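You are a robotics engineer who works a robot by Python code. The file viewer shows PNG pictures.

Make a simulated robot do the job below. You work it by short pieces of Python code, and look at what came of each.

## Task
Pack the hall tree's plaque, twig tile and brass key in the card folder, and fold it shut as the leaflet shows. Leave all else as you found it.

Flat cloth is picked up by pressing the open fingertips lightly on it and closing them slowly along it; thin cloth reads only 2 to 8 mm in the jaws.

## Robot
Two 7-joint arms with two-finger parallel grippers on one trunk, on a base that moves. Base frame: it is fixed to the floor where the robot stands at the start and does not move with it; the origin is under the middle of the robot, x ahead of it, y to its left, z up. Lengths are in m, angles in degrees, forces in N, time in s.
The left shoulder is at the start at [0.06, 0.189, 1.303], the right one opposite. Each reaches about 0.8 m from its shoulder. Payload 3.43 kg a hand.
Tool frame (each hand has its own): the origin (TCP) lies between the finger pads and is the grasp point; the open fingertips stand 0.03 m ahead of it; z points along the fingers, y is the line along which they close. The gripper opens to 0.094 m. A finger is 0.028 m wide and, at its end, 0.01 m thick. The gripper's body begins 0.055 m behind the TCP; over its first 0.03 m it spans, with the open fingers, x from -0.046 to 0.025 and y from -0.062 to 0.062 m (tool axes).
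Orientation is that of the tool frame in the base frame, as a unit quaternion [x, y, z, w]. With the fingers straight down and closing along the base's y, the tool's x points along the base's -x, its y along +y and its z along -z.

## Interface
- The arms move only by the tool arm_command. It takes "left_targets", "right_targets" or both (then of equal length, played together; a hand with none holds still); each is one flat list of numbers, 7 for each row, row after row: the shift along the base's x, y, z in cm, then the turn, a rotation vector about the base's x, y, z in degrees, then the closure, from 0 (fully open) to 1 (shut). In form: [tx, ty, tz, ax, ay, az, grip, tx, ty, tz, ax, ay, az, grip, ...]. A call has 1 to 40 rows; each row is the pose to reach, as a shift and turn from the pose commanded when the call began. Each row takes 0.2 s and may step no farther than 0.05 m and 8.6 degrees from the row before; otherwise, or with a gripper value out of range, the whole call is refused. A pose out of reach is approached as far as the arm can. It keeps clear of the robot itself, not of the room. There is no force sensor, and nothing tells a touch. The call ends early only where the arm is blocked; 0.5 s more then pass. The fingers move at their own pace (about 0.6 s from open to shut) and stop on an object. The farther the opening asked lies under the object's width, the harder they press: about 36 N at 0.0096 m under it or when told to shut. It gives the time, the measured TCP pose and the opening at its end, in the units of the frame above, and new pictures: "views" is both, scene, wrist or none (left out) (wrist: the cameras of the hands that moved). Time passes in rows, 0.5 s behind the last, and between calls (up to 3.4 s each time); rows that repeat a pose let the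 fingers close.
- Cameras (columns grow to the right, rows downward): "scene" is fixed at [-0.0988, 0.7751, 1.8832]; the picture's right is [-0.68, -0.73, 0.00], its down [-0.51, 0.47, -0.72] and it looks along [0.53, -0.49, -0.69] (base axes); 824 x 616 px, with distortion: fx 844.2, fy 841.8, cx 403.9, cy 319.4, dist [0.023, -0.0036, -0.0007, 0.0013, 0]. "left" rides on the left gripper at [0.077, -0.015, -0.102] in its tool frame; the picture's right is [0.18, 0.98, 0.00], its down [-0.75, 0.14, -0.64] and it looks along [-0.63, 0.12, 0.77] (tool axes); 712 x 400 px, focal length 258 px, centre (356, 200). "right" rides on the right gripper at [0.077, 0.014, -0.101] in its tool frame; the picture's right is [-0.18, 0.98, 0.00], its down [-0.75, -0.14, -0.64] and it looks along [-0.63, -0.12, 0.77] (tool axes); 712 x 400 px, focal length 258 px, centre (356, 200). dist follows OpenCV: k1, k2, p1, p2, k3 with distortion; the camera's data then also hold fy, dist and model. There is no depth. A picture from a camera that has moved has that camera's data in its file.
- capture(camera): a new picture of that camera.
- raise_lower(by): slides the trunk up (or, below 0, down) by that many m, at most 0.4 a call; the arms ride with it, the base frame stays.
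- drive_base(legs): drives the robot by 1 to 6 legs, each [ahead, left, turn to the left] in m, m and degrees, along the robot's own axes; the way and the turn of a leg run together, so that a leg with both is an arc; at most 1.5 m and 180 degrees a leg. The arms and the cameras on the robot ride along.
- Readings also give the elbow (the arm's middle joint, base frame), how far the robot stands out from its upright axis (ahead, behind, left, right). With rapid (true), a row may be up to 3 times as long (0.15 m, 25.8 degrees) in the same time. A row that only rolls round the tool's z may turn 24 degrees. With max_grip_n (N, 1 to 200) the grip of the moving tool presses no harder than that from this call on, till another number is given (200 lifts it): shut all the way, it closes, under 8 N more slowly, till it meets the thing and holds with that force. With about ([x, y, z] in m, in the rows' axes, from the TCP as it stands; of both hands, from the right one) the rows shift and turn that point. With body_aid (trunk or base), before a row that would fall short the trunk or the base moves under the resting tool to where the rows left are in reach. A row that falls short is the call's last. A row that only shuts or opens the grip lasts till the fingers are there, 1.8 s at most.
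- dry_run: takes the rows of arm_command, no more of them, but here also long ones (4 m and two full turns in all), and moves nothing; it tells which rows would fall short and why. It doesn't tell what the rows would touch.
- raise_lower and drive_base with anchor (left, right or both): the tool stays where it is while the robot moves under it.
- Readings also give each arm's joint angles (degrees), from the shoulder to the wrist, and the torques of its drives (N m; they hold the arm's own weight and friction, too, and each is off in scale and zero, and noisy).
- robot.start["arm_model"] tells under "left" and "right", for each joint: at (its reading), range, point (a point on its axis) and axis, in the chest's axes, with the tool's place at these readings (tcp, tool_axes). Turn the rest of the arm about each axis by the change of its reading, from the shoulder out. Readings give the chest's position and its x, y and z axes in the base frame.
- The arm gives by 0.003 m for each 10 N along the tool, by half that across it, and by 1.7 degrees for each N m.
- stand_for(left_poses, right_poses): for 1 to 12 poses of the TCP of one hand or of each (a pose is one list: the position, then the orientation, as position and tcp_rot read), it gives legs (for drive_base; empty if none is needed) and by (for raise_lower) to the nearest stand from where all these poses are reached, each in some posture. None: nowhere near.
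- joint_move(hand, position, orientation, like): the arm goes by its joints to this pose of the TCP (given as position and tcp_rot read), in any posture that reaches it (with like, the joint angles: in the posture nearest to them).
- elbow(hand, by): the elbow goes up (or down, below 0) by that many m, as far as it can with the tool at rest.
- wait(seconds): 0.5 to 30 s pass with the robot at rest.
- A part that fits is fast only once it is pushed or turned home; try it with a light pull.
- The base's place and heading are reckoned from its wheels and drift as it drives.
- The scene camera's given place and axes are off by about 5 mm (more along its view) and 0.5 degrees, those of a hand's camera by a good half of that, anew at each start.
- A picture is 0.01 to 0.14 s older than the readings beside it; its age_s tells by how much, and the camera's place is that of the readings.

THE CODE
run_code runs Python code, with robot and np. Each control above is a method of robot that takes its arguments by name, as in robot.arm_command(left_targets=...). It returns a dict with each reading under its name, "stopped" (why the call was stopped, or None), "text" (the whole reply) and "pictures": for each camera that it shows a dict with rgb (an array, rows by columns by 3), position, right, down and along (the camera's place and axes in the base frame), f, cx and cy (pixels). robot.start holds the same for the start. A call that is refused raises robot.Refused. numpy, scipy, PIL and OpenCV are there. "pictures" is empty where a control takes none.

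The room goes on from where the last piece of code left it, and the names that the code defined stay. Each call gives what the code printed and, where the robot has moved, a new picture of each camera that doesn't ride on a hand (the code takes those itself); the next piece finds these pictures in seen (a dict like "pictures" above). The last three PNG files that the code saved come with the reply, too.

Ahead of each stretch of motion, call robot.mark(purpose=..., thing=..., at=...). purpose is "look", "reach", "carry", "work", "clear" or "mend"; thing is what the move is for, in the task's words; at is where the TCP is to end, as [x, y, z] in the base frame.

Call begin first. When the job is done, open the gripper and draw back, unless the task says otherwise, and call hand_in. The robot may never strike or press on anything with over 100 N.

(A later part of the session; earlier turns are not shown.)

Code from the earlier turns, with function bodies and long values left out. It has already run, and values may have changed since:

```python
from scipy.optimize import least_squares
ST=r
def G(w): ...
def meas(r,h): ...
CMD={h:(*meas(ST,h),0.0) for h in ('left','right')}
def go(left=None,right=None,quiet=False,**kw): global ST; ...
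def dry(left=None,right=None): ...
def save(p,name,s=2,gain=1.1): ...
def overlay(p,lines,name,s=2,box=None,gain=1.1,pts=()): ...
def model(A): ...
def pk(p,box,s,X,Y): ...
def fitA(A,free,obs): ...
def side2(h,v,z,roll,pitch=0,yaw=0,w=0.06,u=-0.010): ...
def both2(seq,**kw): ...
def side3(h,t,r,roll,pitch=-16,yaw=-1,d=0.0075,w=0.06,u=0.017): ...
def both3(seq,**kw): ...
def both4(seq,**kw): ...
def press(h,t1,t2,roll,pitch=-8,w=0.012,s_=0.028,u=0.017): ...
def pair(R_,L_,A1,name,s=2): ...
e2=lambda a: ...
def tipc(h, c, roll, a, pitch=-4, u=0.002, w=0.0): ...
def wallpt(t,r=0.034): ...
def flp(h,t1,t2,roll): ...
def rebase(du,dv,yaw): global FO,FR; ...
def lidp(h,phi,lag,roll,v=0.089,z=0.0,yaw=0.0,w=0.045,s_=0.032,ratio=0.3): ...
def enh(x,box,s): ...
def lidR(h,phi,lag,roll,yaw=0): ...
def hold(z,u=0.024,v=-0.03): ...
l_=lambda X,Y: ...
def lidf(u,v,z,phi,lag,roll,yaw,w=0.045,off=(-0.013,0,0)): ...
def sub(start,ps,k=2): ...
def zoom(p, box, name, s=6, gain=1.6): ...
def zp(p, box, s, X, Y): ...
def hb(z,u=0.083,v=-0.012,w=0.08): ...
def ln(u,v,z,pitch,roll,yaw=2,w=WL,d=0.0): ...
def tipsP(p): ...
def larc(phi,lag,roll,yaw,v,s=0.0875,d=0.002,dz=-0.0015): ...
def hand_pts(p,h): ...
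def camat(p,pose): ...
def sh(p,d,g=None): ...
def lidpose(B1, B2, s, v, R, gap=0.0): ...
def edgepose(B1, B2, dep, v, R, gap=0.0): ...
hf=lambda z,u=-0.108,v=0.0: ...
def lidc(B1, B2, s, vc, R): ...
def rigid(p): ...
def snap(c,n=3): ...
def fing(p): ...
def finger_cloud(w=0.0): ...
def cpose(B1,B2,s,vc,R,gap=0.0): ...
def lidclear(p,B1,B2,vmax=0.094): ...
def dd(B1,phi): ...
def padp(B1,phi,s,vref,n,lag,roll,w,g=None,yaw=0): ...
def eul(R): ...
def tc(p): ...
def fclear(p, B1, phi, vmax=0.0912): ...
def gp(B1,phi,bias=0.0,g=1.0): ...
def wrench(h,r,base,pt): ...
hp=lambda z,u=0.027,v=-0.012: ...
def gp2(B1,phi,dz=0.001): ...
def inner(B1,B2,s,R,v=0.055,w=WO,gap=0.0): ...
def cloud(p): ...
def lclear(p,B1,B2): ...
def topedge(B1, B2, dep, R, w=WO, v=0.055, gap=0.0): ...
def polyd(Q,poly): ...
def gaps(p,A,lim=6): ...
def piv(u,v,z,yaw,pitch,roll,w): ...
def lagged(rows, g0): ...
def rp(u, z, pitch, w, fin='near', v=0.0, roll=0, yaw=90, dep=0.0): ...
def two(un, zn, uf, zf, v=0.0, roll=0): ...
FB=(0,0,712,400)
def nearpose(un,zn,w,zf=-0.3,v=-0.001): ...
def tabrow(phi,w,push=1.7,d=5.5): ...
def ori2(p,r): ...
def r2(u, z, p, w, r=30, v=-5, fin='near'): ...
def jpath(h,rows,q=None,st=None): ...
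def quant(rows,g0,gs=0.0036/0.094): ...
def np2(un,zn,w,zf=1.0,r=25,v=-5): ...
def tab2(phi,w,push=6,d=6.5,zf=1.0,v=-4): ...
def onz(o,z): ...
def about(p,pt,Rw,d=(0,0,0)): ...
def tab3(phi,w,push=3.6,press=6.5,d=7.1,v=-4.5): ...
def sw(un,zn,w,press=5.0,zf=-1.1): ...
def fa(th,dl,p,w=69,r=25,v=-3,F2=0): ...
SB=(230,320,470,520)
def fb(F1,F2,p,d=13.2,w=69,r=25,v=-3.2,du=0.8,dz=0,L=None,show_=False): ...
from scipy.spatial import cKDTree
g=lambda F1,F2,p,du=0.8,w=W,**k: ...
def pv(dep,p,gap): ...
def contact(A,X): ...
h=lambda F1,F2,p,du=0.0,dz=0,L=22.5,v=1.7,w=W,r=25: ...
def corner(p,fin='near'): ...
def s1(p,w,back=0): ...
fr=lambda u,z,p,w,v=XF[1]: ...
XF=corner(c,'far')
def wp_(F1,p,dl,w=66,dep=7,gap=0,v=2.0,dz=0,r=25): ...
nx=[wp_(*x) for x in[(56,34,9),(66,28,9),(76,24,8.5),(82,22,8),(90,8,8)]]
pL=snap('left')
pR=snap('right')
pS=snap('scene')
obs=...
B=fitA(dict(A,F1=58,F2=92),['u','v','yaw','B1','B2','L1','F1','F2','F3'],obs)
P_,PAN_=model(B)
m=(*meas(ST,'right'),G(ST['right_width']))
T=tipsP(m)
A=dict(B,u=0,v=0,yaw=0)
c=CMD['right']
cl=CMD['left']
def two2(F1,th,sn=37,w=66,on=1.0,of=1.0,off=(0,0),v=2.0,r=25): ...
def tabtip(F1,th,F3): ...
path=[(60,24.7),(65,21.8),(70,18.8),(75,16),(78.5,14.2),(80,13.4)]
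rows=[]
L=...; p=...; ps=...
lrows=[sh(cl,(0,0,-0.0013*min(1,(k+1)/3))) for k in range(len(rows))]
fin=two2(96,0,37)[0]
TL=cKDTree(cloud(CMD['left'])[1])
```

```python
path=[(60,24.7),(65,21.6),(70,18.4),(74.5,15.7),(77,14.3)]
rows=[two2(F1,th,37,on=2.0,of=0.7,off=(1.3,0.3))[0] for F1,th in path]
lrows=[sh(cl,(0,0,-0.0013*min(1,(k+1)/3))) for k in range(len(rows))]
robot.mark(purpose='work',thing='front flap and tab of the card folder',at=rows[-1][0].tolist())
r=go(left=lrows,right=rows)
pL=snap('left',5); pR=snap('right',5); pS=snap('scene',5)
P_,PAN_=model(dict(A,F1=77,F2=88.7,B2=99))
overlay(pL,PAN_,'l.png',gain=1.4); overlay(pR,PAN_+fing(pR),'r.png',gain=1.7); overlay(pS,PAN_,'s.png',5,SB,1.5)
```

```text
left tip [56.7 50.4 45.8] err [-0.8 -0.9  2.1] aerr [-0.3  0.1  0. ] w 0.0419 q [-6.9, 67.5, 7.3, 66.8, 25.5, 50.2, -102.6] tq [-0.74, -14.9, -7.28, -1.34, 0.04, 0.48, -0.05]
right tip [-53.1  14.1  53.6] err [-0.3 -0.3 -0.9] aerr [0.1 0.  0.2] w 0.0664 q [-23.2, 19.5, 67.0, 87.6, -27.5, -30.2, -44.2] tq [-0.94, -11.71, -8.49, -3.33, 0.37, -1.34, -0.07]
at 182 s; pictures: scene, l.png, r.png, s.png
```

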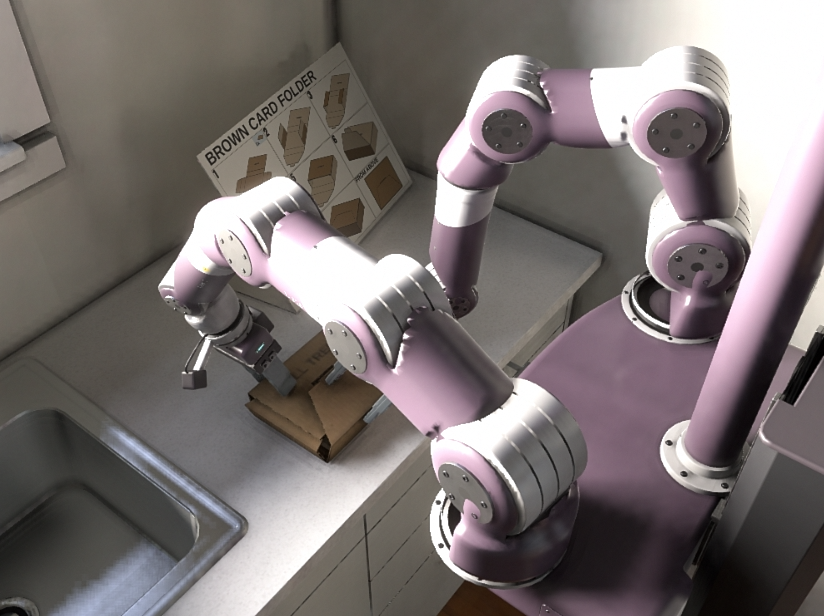

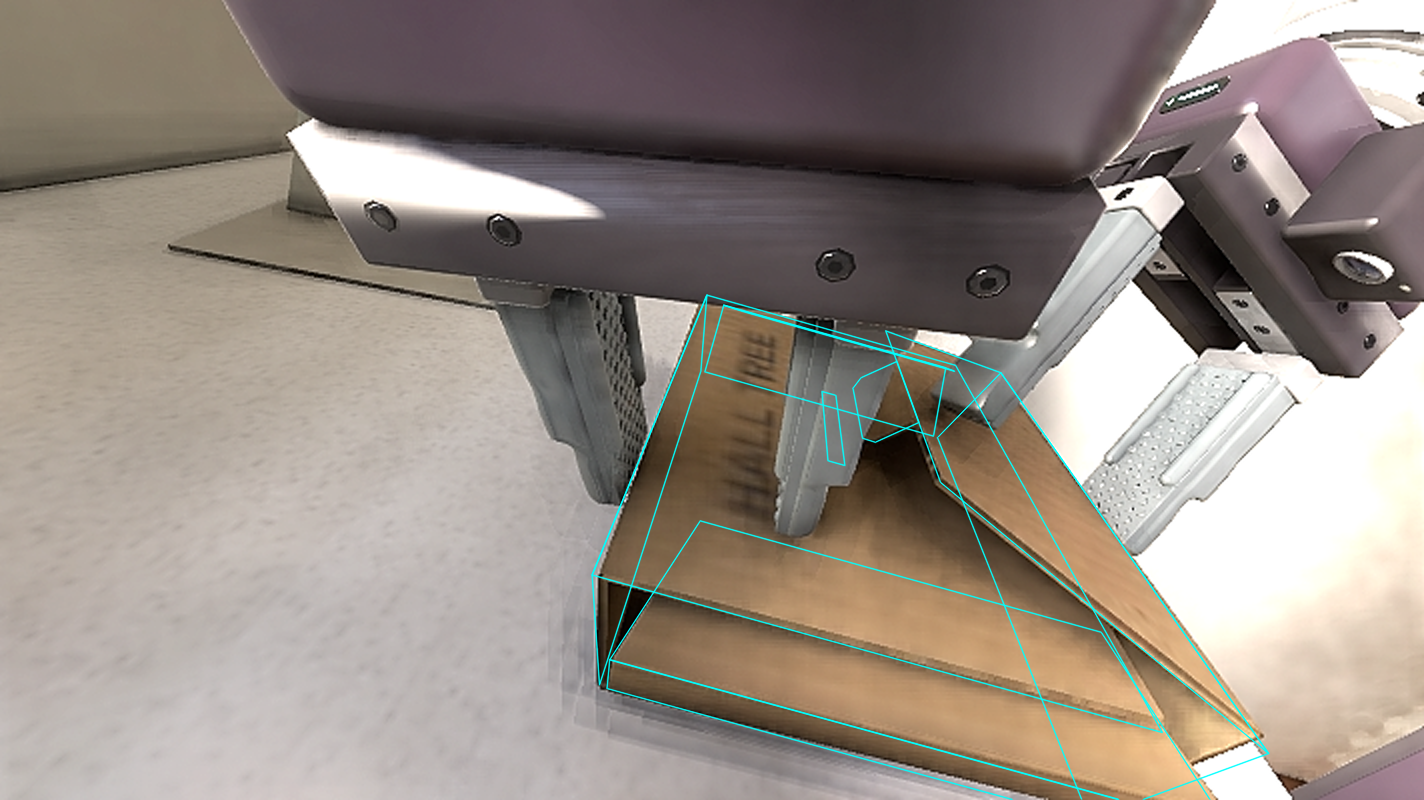

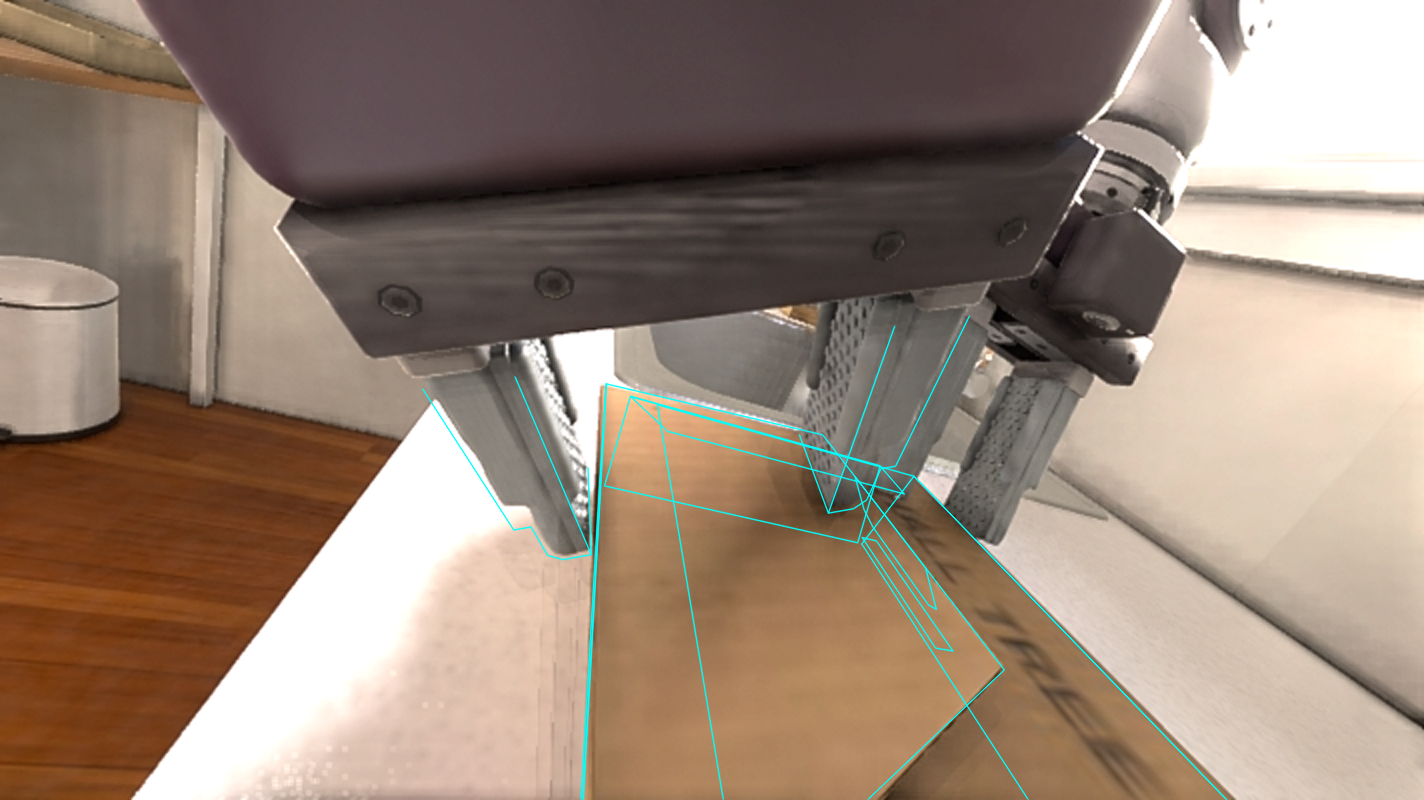

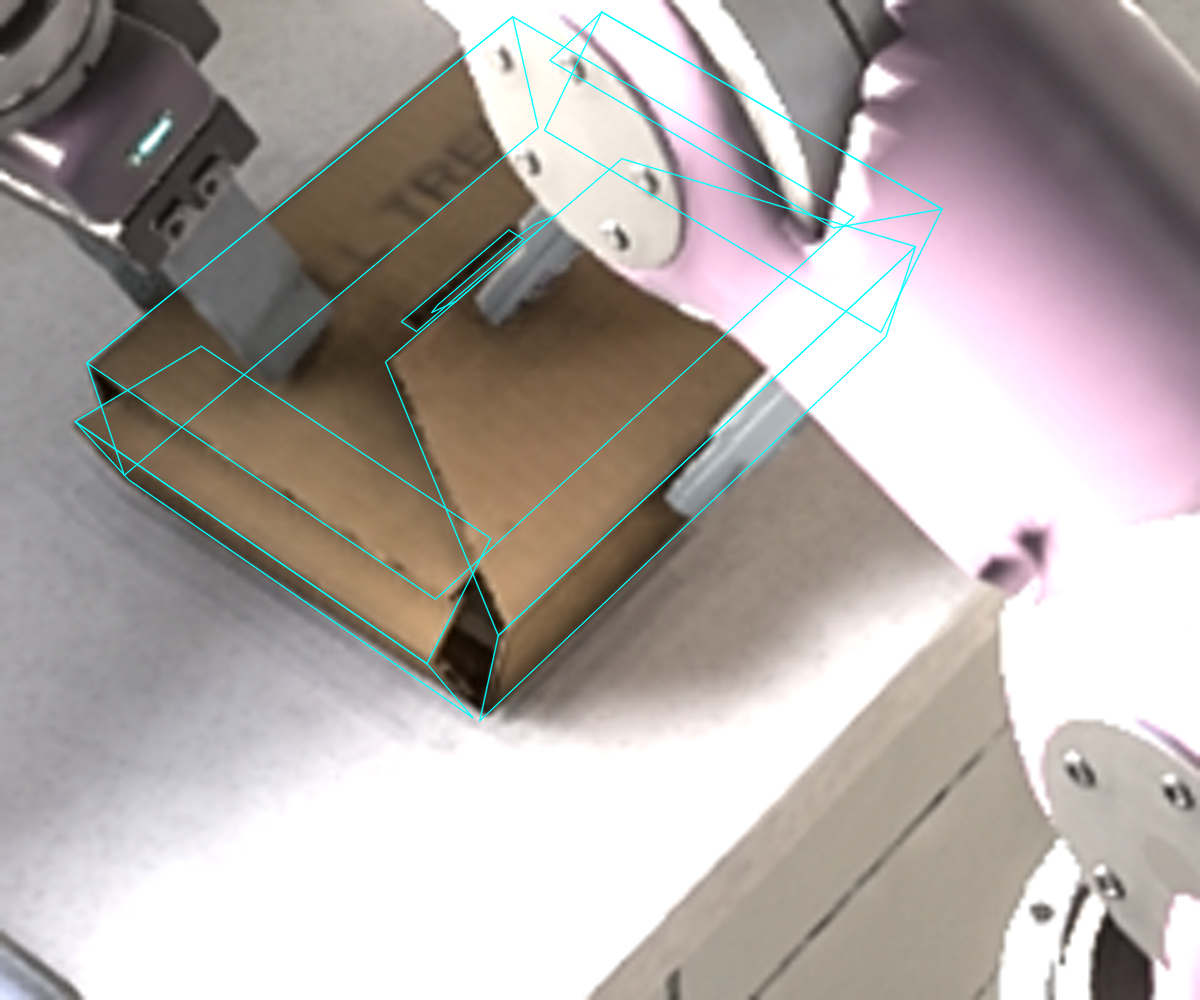

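```python
pS=snap('scene',12); pL=snap('left',10)
bZ=(600,710,700,800); zoom(pS,bZ,'a.png',22,2.6)
bT=(800,320,1040,520); zoom(pL,bT,'b.png',10,2.6)
overlay(pS,PAN_,'c.png',22,(300,355,350,400),2.6)
```

```text
at 182 s; pictures: a.png, b.png, c.png
```

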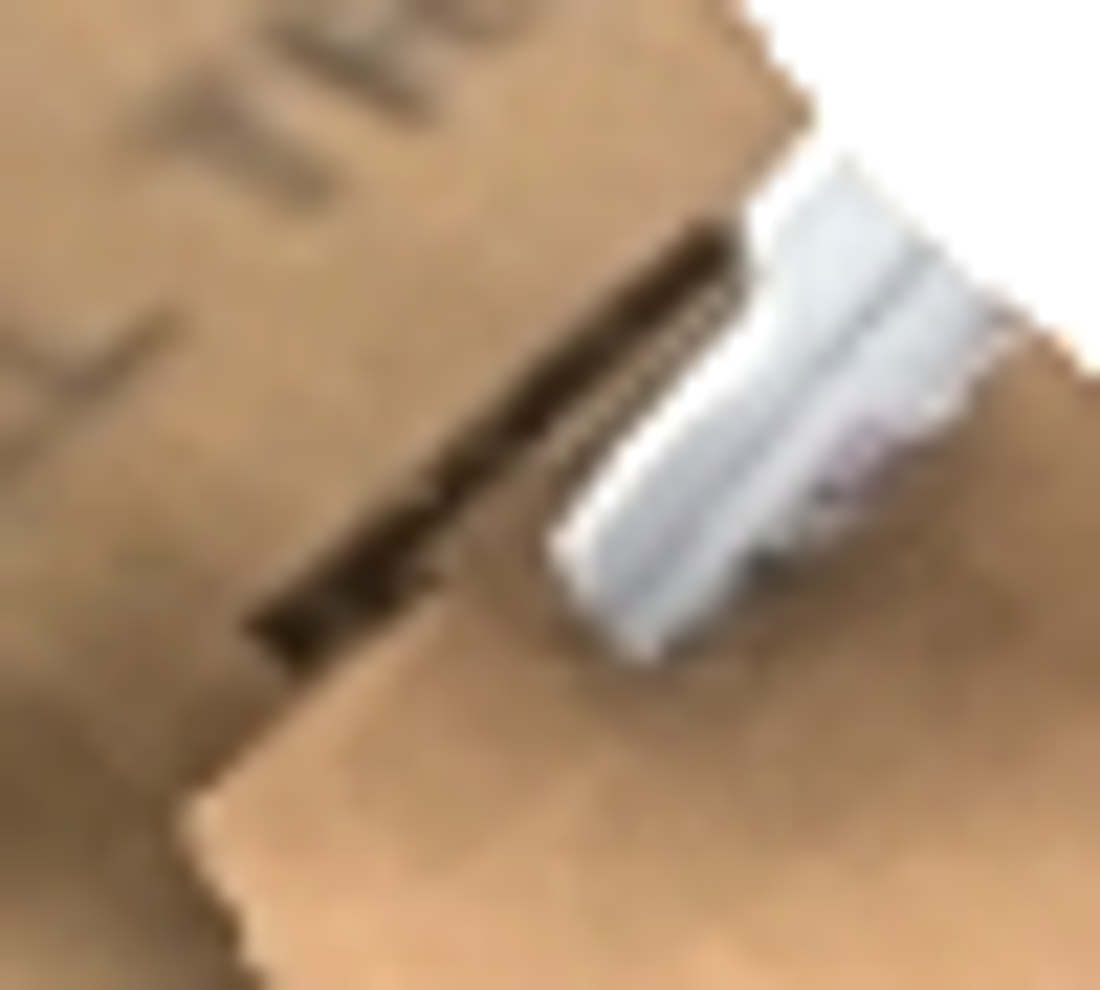

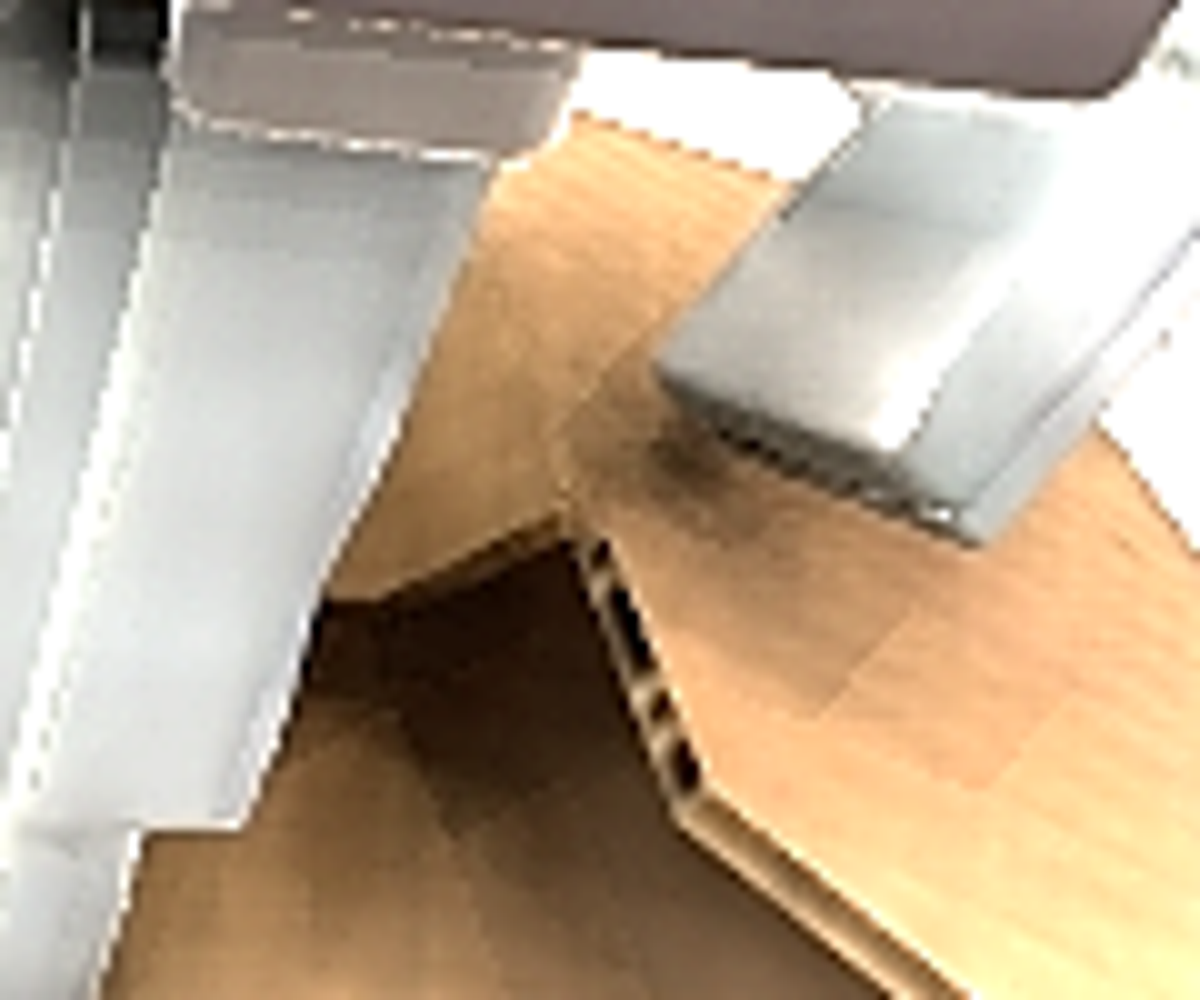

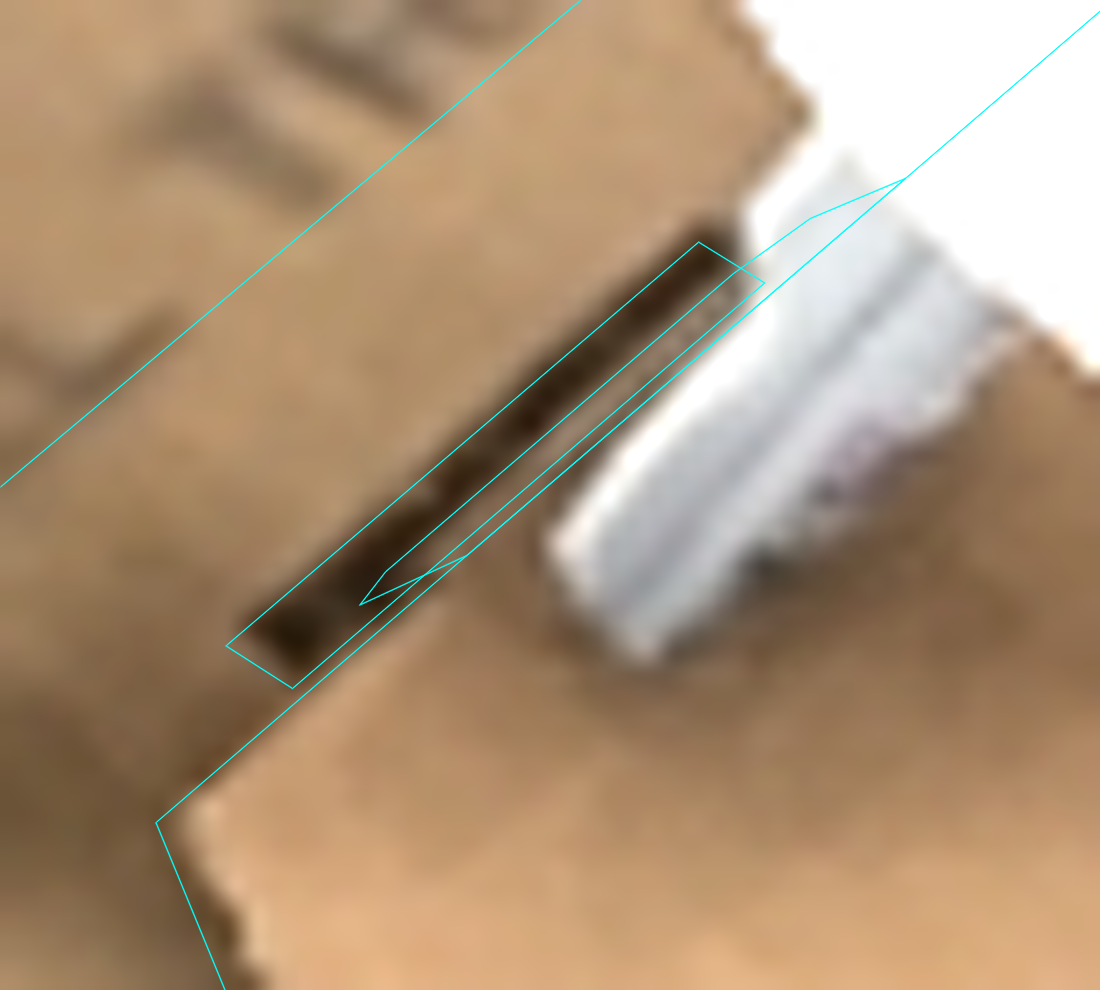

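```python
obs=[('F2l',zp(pS,bZ,22,180,820)),('S0l',zp(pS,bZ,22,240,635)),('S1l',zp(pS,bZ,22,297,682)),('S0r',zp(pS,bZ,22,705,222)),('B1l',pk(pS,SB,5,89,360)),('L1b',pk(pS,SB,5,76,422)),
('F2r',pk(pR,FB,2,1000,668)),
('B0l',pk(pL,FB,2,601,687)),('B1l',pk(pL,FB,2,599,576)),('L1b',pk(pL,FB,2,610,659)),('F2l',zp(pL,bT,10,688,800)),('T0l',zp(pL,bT,10,565,522)),('T1l',zp(pL,bT,10,382,608)),('B2l',pk(pL,FB,2,1162,722))]
B=fitA(dict(A,F1=77,F2=88.7,B2=99),['u','v','yaw','B1','B2','L1','F1','F2','F3'],obs)
P_,PAN_=model(B); print({k:(P_[k]*1000).round(1) for k in['T2l','T2r','T0l','F1l','B2l','S0l','S1l','S0r']})
m=(*meas(ST,'right'),G(ST['right_width'])); T=tipsP(m); print(T.round(1)[4:]); print('L,off',[contact(B,t) for t in T[4:]]); print(corner(CMD['right']),corner(CMD['right'],'far'))
```

```text
{'u': 0.2, 'v': -0.5, 'yaw': 0.3, 'B1': 81.4, 'B2': 98.2, 'L1': 70.3, 'F1': 76.6, 'F2': 89.4, 'F3': 62.3} res [-0.7  0.2 -0.4  0.2  0.1 -0.  -0.2  0.5 -0.2  0.7 -0.  -0.1 -2.6 -2.7
  0.4  1.3  2.2  0.5 -0.6 -0.2 -1.4 -1.3 -2.7  0.8  0.7 -0.5 -1.7 -2.5]
{'T2l': array([ 8.6, 16.5, 52.6]), 'T2r': array([  8.7, -17.5,  52.6]), 'T0l': array([-4.1, 20.8, 66.7]), 'F1l': array([-82.7,  90.3,  47.2]), 'B2l': array([-59.3,  90.4,  45.4]), 'S0l': array([17.9, 22.8, 44.9]), 'S1l': array([11.9, 22.8, 44.9]), 'S0r': array([ 18.1, -23.6,  44.9])}
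[[-20.6   1.5  62.7]
 [-13.8   1.5  66. ]
 [-80.3   1.3  33.7]
 [-87.1   1.3  30.5]]
L,off [(np.float64(63.5), np.float64(0.1)), (np.float64(70.9), np.float64(1.6)), (np.float64(-1.5), np.float64(-13.6)), (np.float64(-8.8), np.float64(-15.1))]
[-79.87192914   2.          34.90179029] [-20.49230735   2.          63.71256112]
at 182 s; pictures: none, as the robot has not moved
```

```python
rebase(B['u'],B['v'],B['yaw']); A=dict(B,u=0,v=0,yaw=0)
c=CMD['right']
def inv(ru,rz):
    f=lambda x: tabtip(x[0],x[1],62)[0]-[ru,rz]
    return least_squares(f,[85,5]).x
def calib(A,c):
    a=np.radians(A['F1']); t=np.radians(180-A['F1']-A['F2']); e=np.array([-np.cos(a),np.sin(a)]); n=np.array([-np.sin(a),-np.cos(a)]); F=np.array([-70.9,-1])
    N=corner(c)[[0,2]]-F; Q=corner(c,'far')[[0,2]]-F-49.6*e
    return dict(sn=N@e,on=N@n,of=Q@[-np.sin(t),np.cos(t)],v=corner(c)[1])
K=calib(A,c); print(K)
def rootpose(ru,rz,**k):
    F1,th=inv(ru,rz); ps,p,L=two2(F1,th,**dict(K,**k)); print((ru,rz),'F1',round(F1,1),'th',round(th,1),'p',round(p,1),'L',round(L,1),'tip',tabtip(F1,th,A['F3'])[1].round(1)); return ps
rows=[rootpose(*x) for x in[(-1.8,64.6),(1.0,62.2),(3.3,60.6),(5.4,58.6),(7.2,56.6)]]
robot.mark(purpose='work',thing='tab of the card folder',at=rows[-1][0].tolist())
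r=go(right=rows)
pL=snap('left',5); pR=snap('right',5); pS=snap('scene',8)
F1,th=inv(7.2,56.6)
P_,PAN_=model(dict(A,F1=F1,F2=180-F1-th))
overlay(pL,PAN_,'l.png',gain=1.4); overlay(pR,PAN_+fing(pR),'r.png',gain=1.7); zoom(pS,(580,690,720,820),'a.png',16,2.4)
```

```text
{'sn': np.float64(37.04668299927895), 'on': np.float64(0.5882655201936803), 'of': np.float64(1.0434655538935904), 'v': np.float64(2.919219455509114)}
(-1.8, 64.6) F1 78.7 th 12.1 p 24.0 L 63.8 tip [10.4 50. ]
(1.0, 62.2) F1 81.4 th 10.1 p 22.0 L 63.7 tip [12.7 47.2]
(3.3, 60.6) F1 83.7 th 8.8 p 20.6 L 63.5 tip [14.6 45.3]
(5.4, 58.6) F1 85.8 th 7.2 p 19.1 L 63.4 tip [16.3 43. ]
(7.2, 56.6) F1 87.6 th 5.7 p 17.6 L 63.3 tip [17.7 40.7]
left tip [56.6 50.8 45.6] err [-0.9 -0.7  1.9] aerr [-0.2  0.2  0.1] w 0.0419 q [-6.8, 67.5, 7.3, 66.8, 25.5, 50.1, -102.6] tq [-0.56, -14.53, -7.61, -1.84, -0.08, 0.44, -0.06]
right tip [-43.1  14.4  51.2] err [ 0.2 -0.9 -0.2] aerr [0.3 0.  0.1] w 0.0657 q [-20.4, 27.9, 53.7, 89.9, -47.7, -24.2, -24.4] tq [-0.03, -11.68, -6.84, -2.49, 0.42, -0.59, -0.16]
at 183 s; pictures: scene, l.png, r.png, a.png
```

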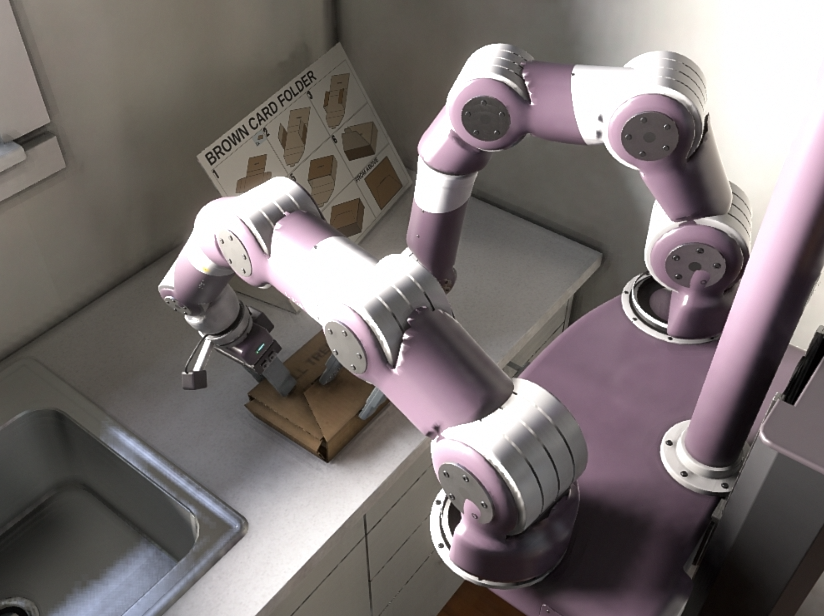

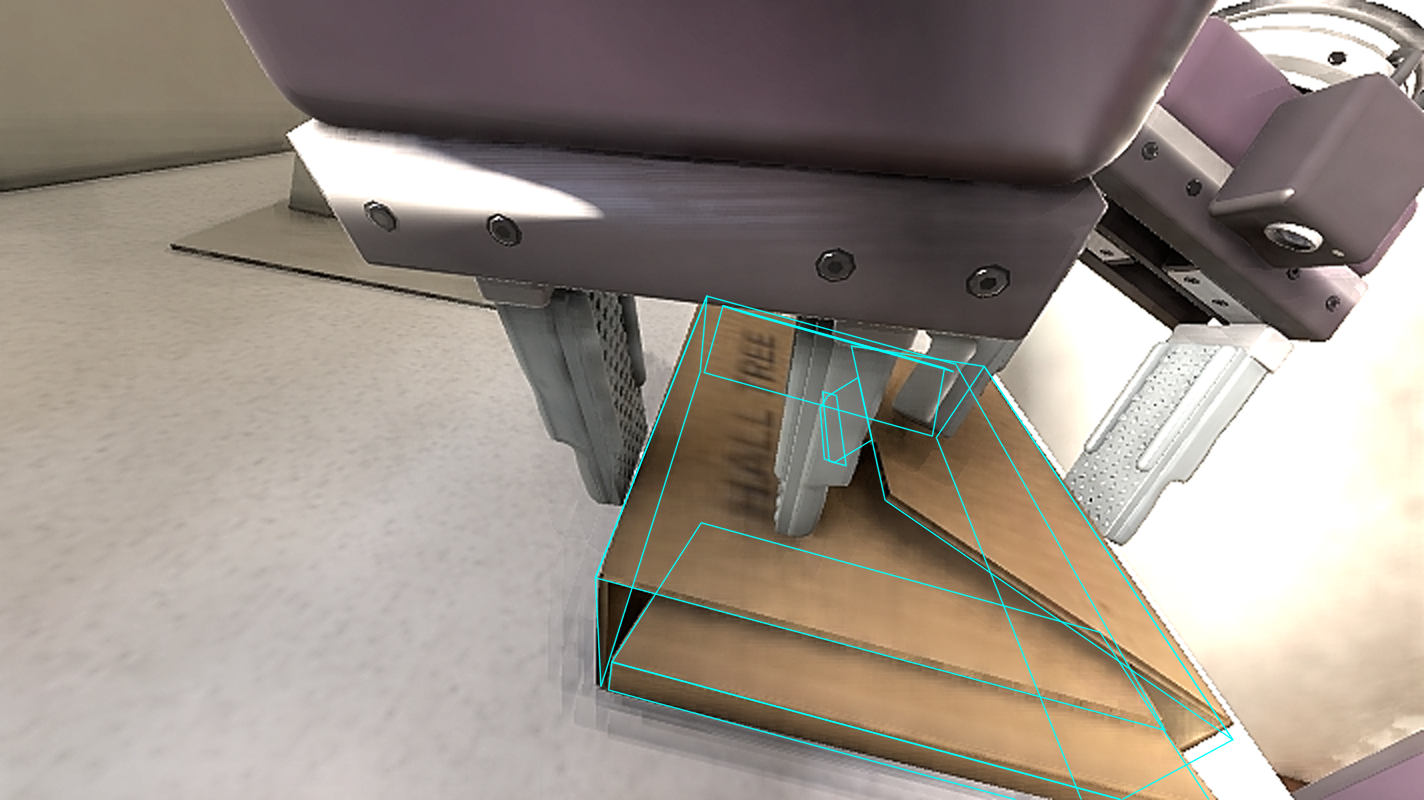

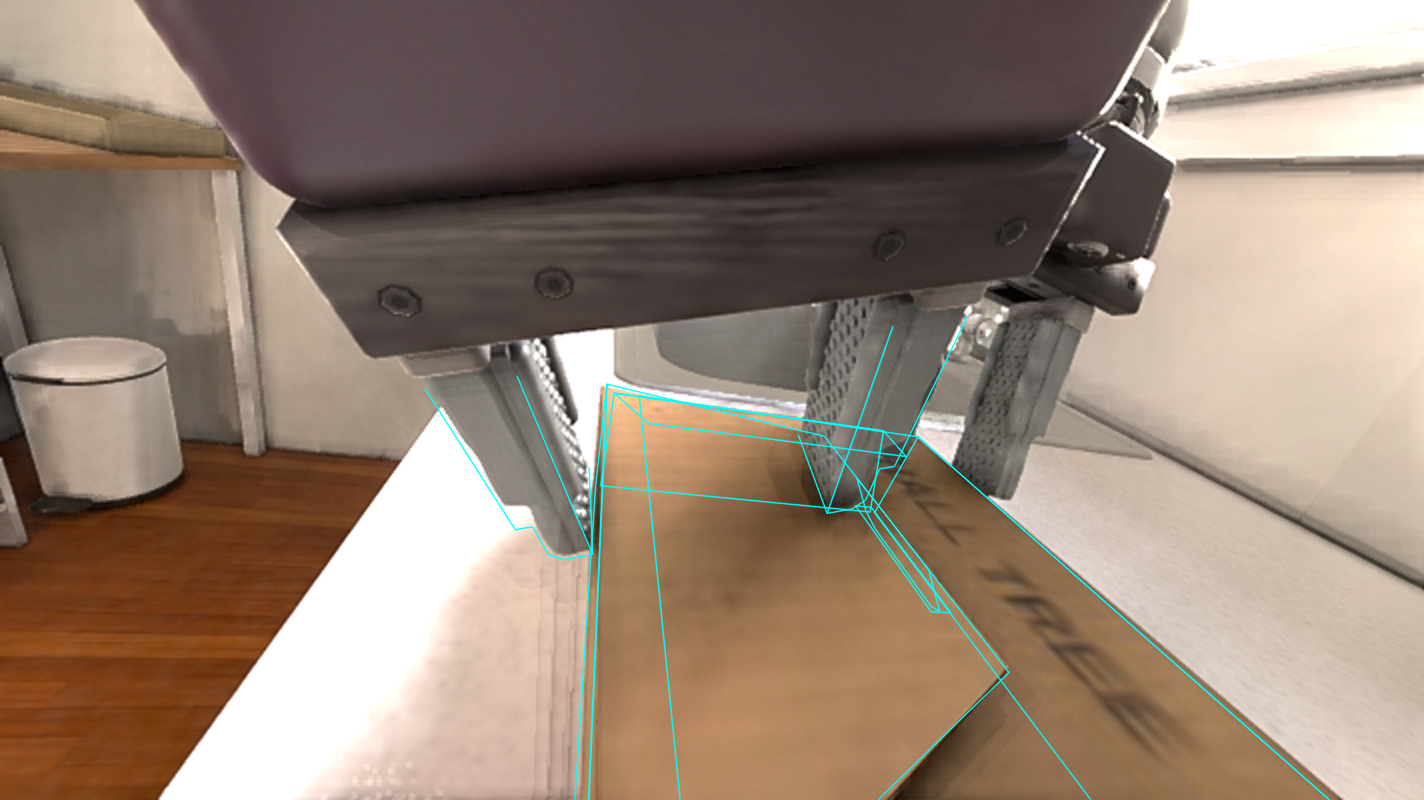

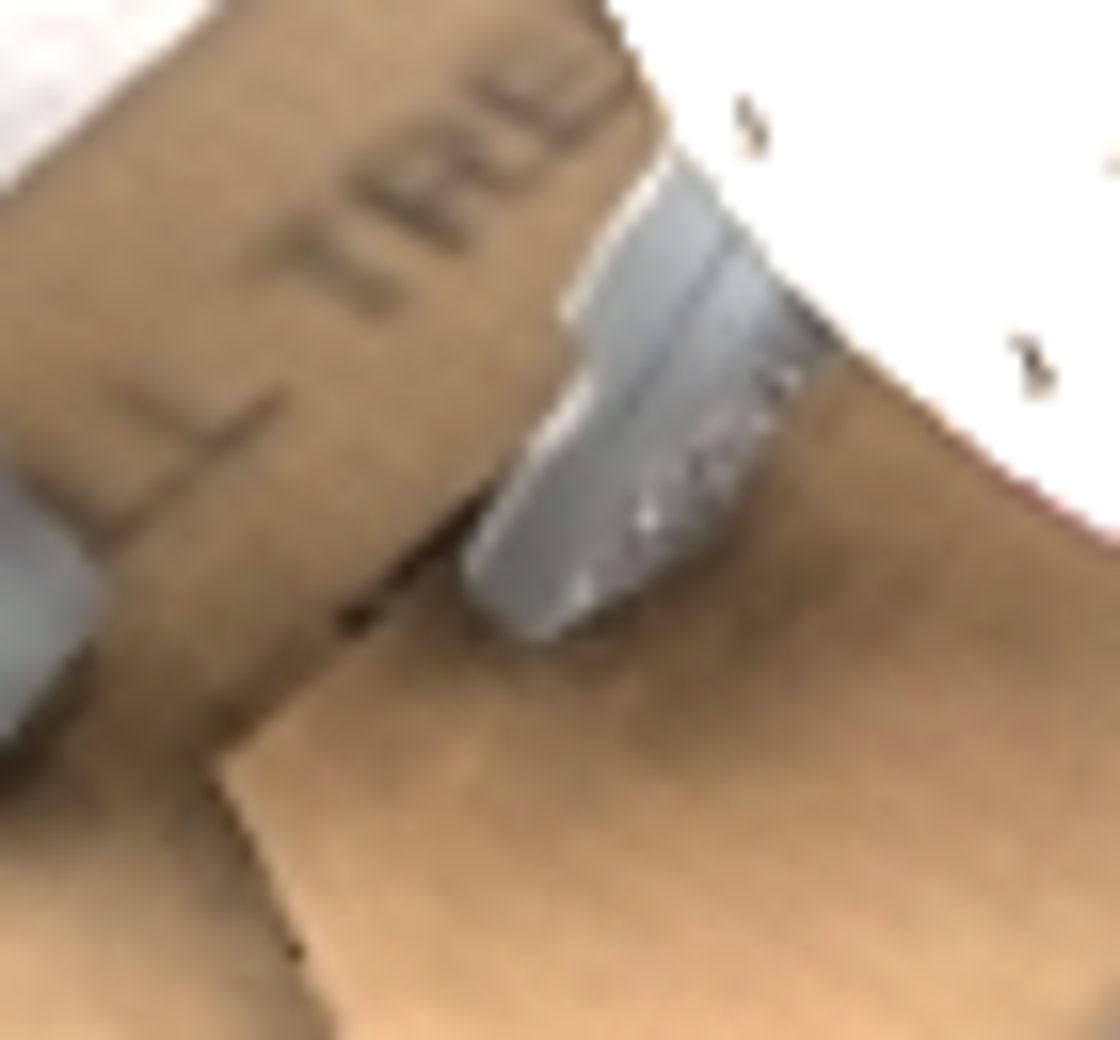

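```python
rows=[rootpose(*x) for x in[(9.8,54.2),(13,53),(16.5,52.6),(19.3,52.6),(20.3,52.6)]]
dry(right=rows)
robot.mark(purpose='work',thing='tab of the card folder',at=rows[-1][0].tolist())
r=go(right=rows)
pL=snap('left',5); pR=snap('right',5); pS=snap('scene',8)
F1,th=inv(19,52.6)
P_,PAN_=model(dict(A,F1=F1,F2=180-F1-th,F3=100))
overlay(pL,PAN_,'l.png',gain=1.4); overlay(pR,PAN_+fing(pR),'r.png',gain=1.7); overlay(pS,PAN_,'s.png',5,SB,1.5)
```

```text
(9.8, 54.2) F1 90.3 th 4.0 p 15.8 L 63.1 tip [19.8 38. ]
(13, 53) F1 94.0 th 3.2 p 15.0 L 62.5 tip [22.8 36.7]
(16.5, 52.6) F1 98.0 th 3.2 p 14.8 L 61.6 tip [26.3 36.3]
(19.3, 52.6) F1 101.3 th 3.5 p 14.9 L 60.9 tip [29.2 36.4]
(20.3, 52.6) F1 102.5 th 3.7 p 15.0 L 60.6 tip [30.2 36.4]
every row is in reach
left tip [57.  51.1 45.6] err [-0.6 -0.5  1.9] aerr [-0.2  0.   0.1] w 0.0422 q [-6.8, 67.5, 7.3, 66.8, 25.5, 50.0, -102.6] tq [-1.01, -14.89, -7.48, -1.66, 0.05, 0.65, -0.03]
right tip [-35.5  12.7  48.7] err [-2.2 -2.5 -0.6] aerr [0.2 0.5 0.1] w 0.066 q [-19.1, 33.3, 45.6, 91.5, -58.1, -22.7, -14.4] tq [-1.19, -13.52, -8.51, -4.22, 0.62, -0.88, -0.17]
at 184 s; pictures: scene, l.png, r.png, s.png
```

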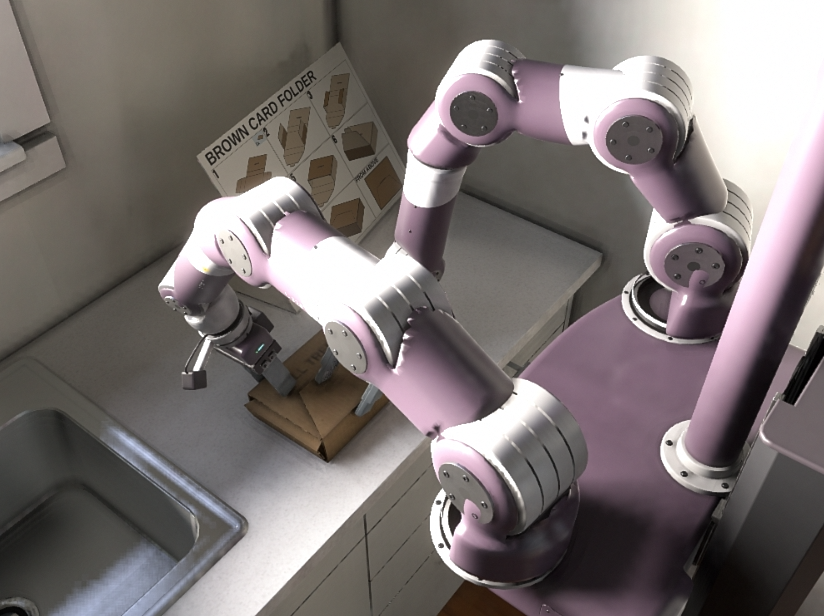

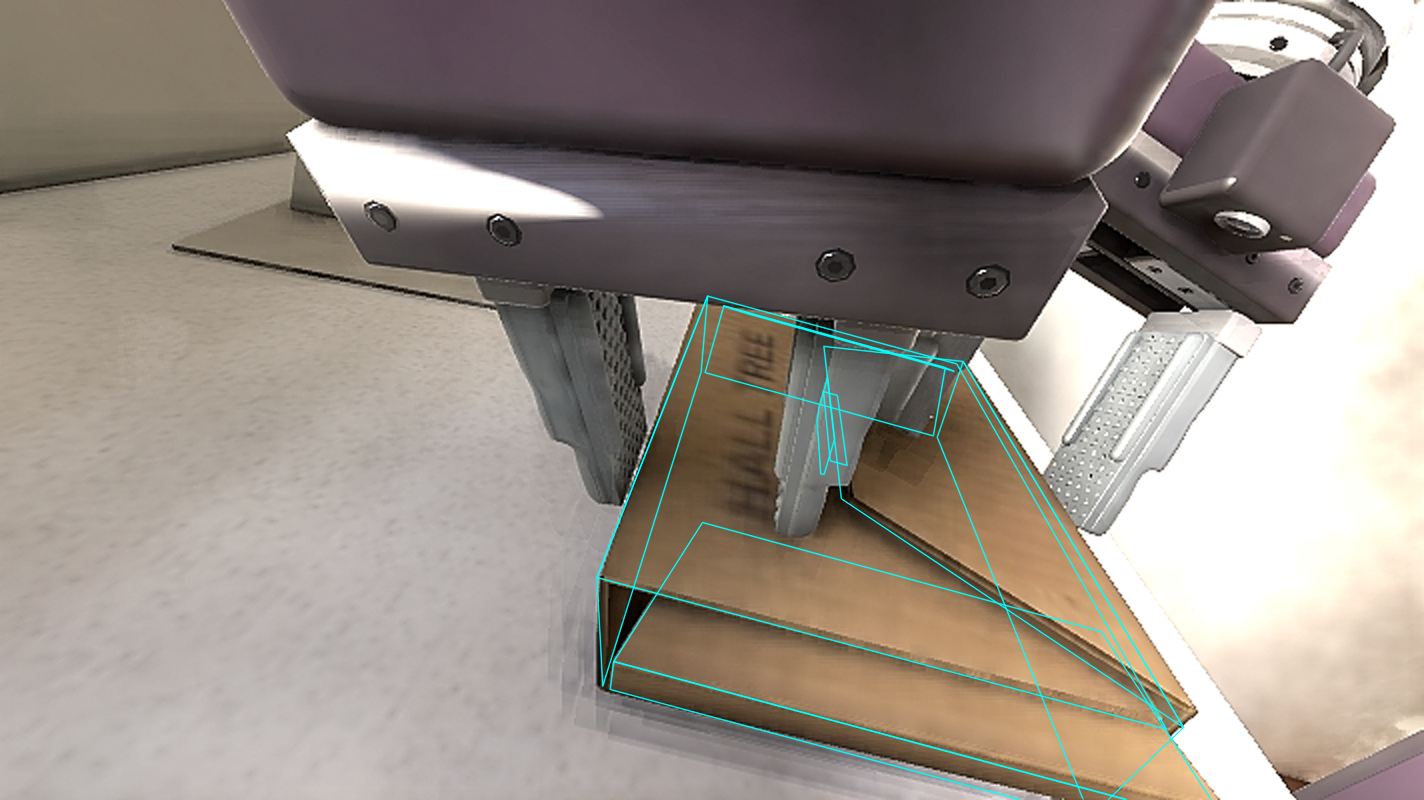

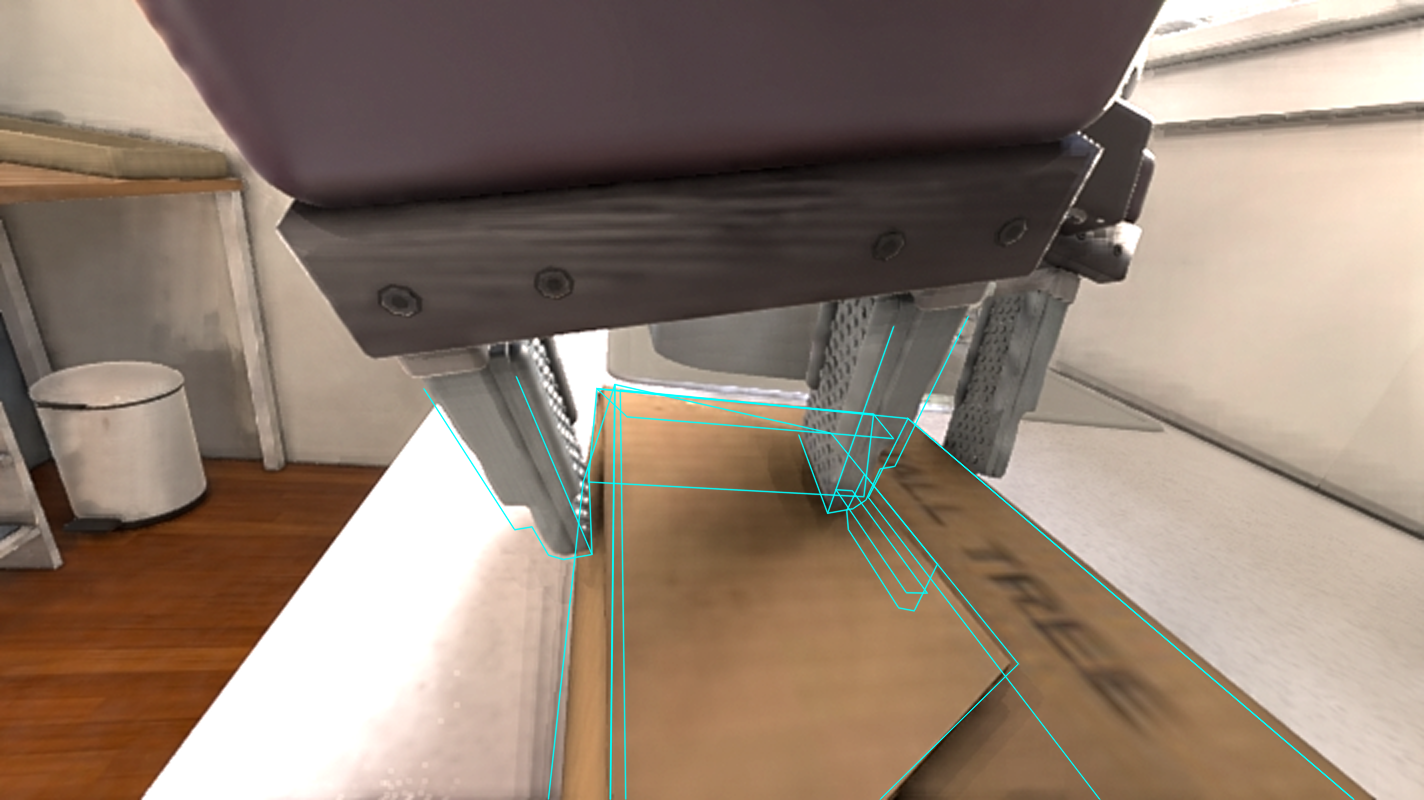

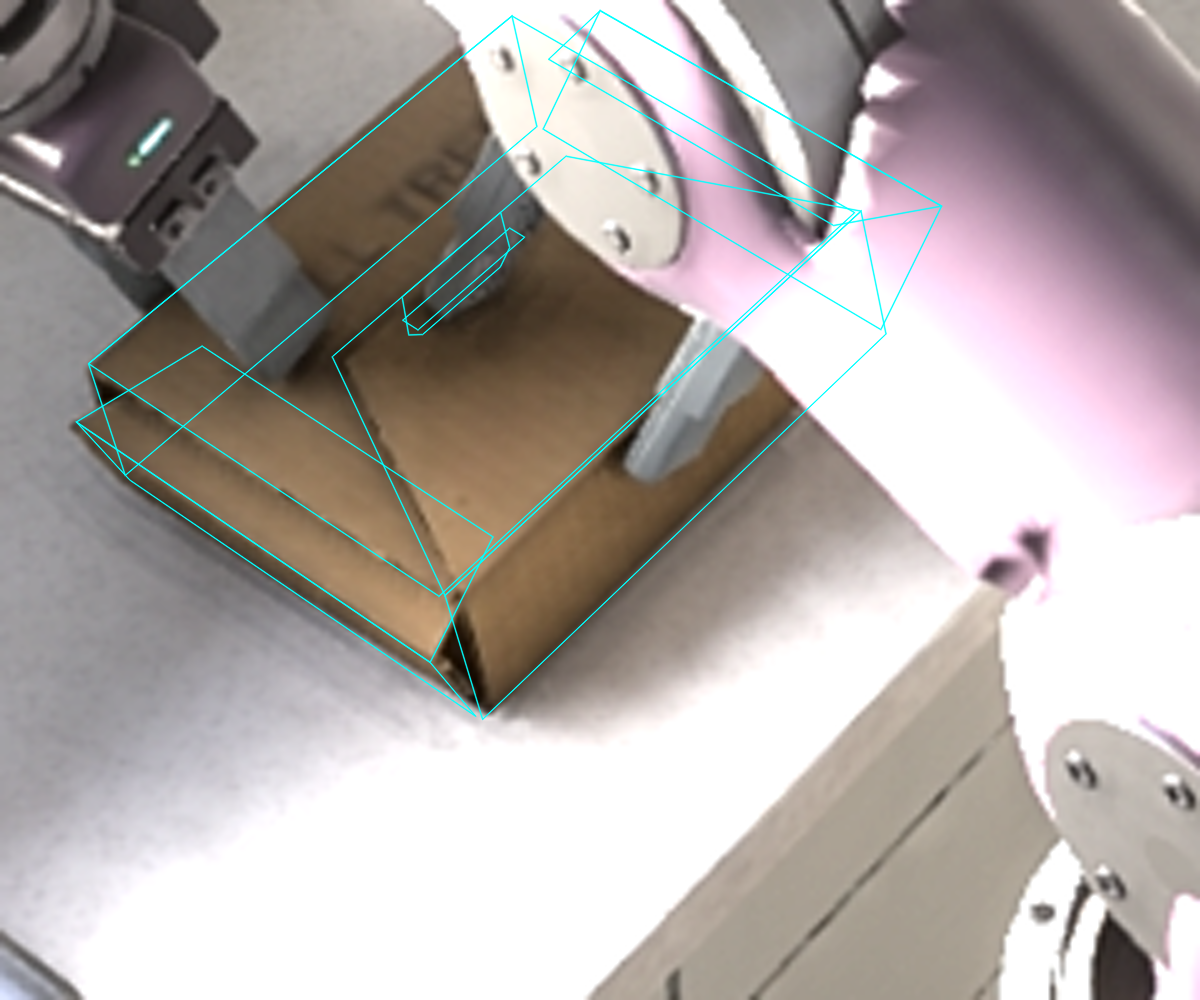

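```python
rows=[rootpose(*x) for x in[(18.3,52),(17,49.8),(16.6,47.6),(16.6,46),(16.6,45)]]
dry(right=rows)
robot.mark(purpose='work',thing='tab of the card folder',at=rows[-1][0].tolist())
r=go(right=rows)
pL=snap('left',5); pR=snap('right',5); pS=snap('scene',8)
F1,th=inv(15.5,46)
P_,PAN_=model(dict(A,F1=F1,F2=180-F1-th,F3=85))
save(pL,'l.png',2,1.4); save(pR,'r.png',2,1.7); zoom(pS,(460,640,940,1040),'s.png',5,1.5)
```

```text
(18.3, 52) F1 100.1 th 3.0 p 14.4 L 61.3 tip [28.  35.7]
(17, 49.8) F1 98.5 th 1.2 p 12.9 L 61.9 tip [26.2 33.2]
(16.6, 47.6) F1 98.0 th -0.4 p 11.4 L 62.4 tip [25.3 30.7]
(16.6, 46) F1 98.0 th -1.5 p 10.3 L 62.6 tip [25. 29.]
(16.6, 45) F1 98.1 th -2.2 p 9.6 L 62.7 tip [24.8 27.8]
every row is in reach
left tip [57.  51.1 45.6] err [-0.6 -0.5  1.9] aerr [-0.1 -0.1  0.1] w 0.0422 q [-6.8, 67.4, 7.3, 66.9, 25.5, 50.0, -102.6] tq [-1.01, -15.11, -7.4, -1.34, 0.02, 0.59, 0.0]
right tip [-34.3  15.5  47.7] err [0.3 0.3 0.8] aerr [ 0.1 -0.2  0.2] w 0.0654 q [-18.3, 39.7, 34.5, 95.4, -72.1, -21.8, 0.0] tq [-1.21, -11.28, -6.02, -2.39, 0.44, -0.21, -0.08]
at 186 s; pictures: scene, l.png, r.png, s.png
```

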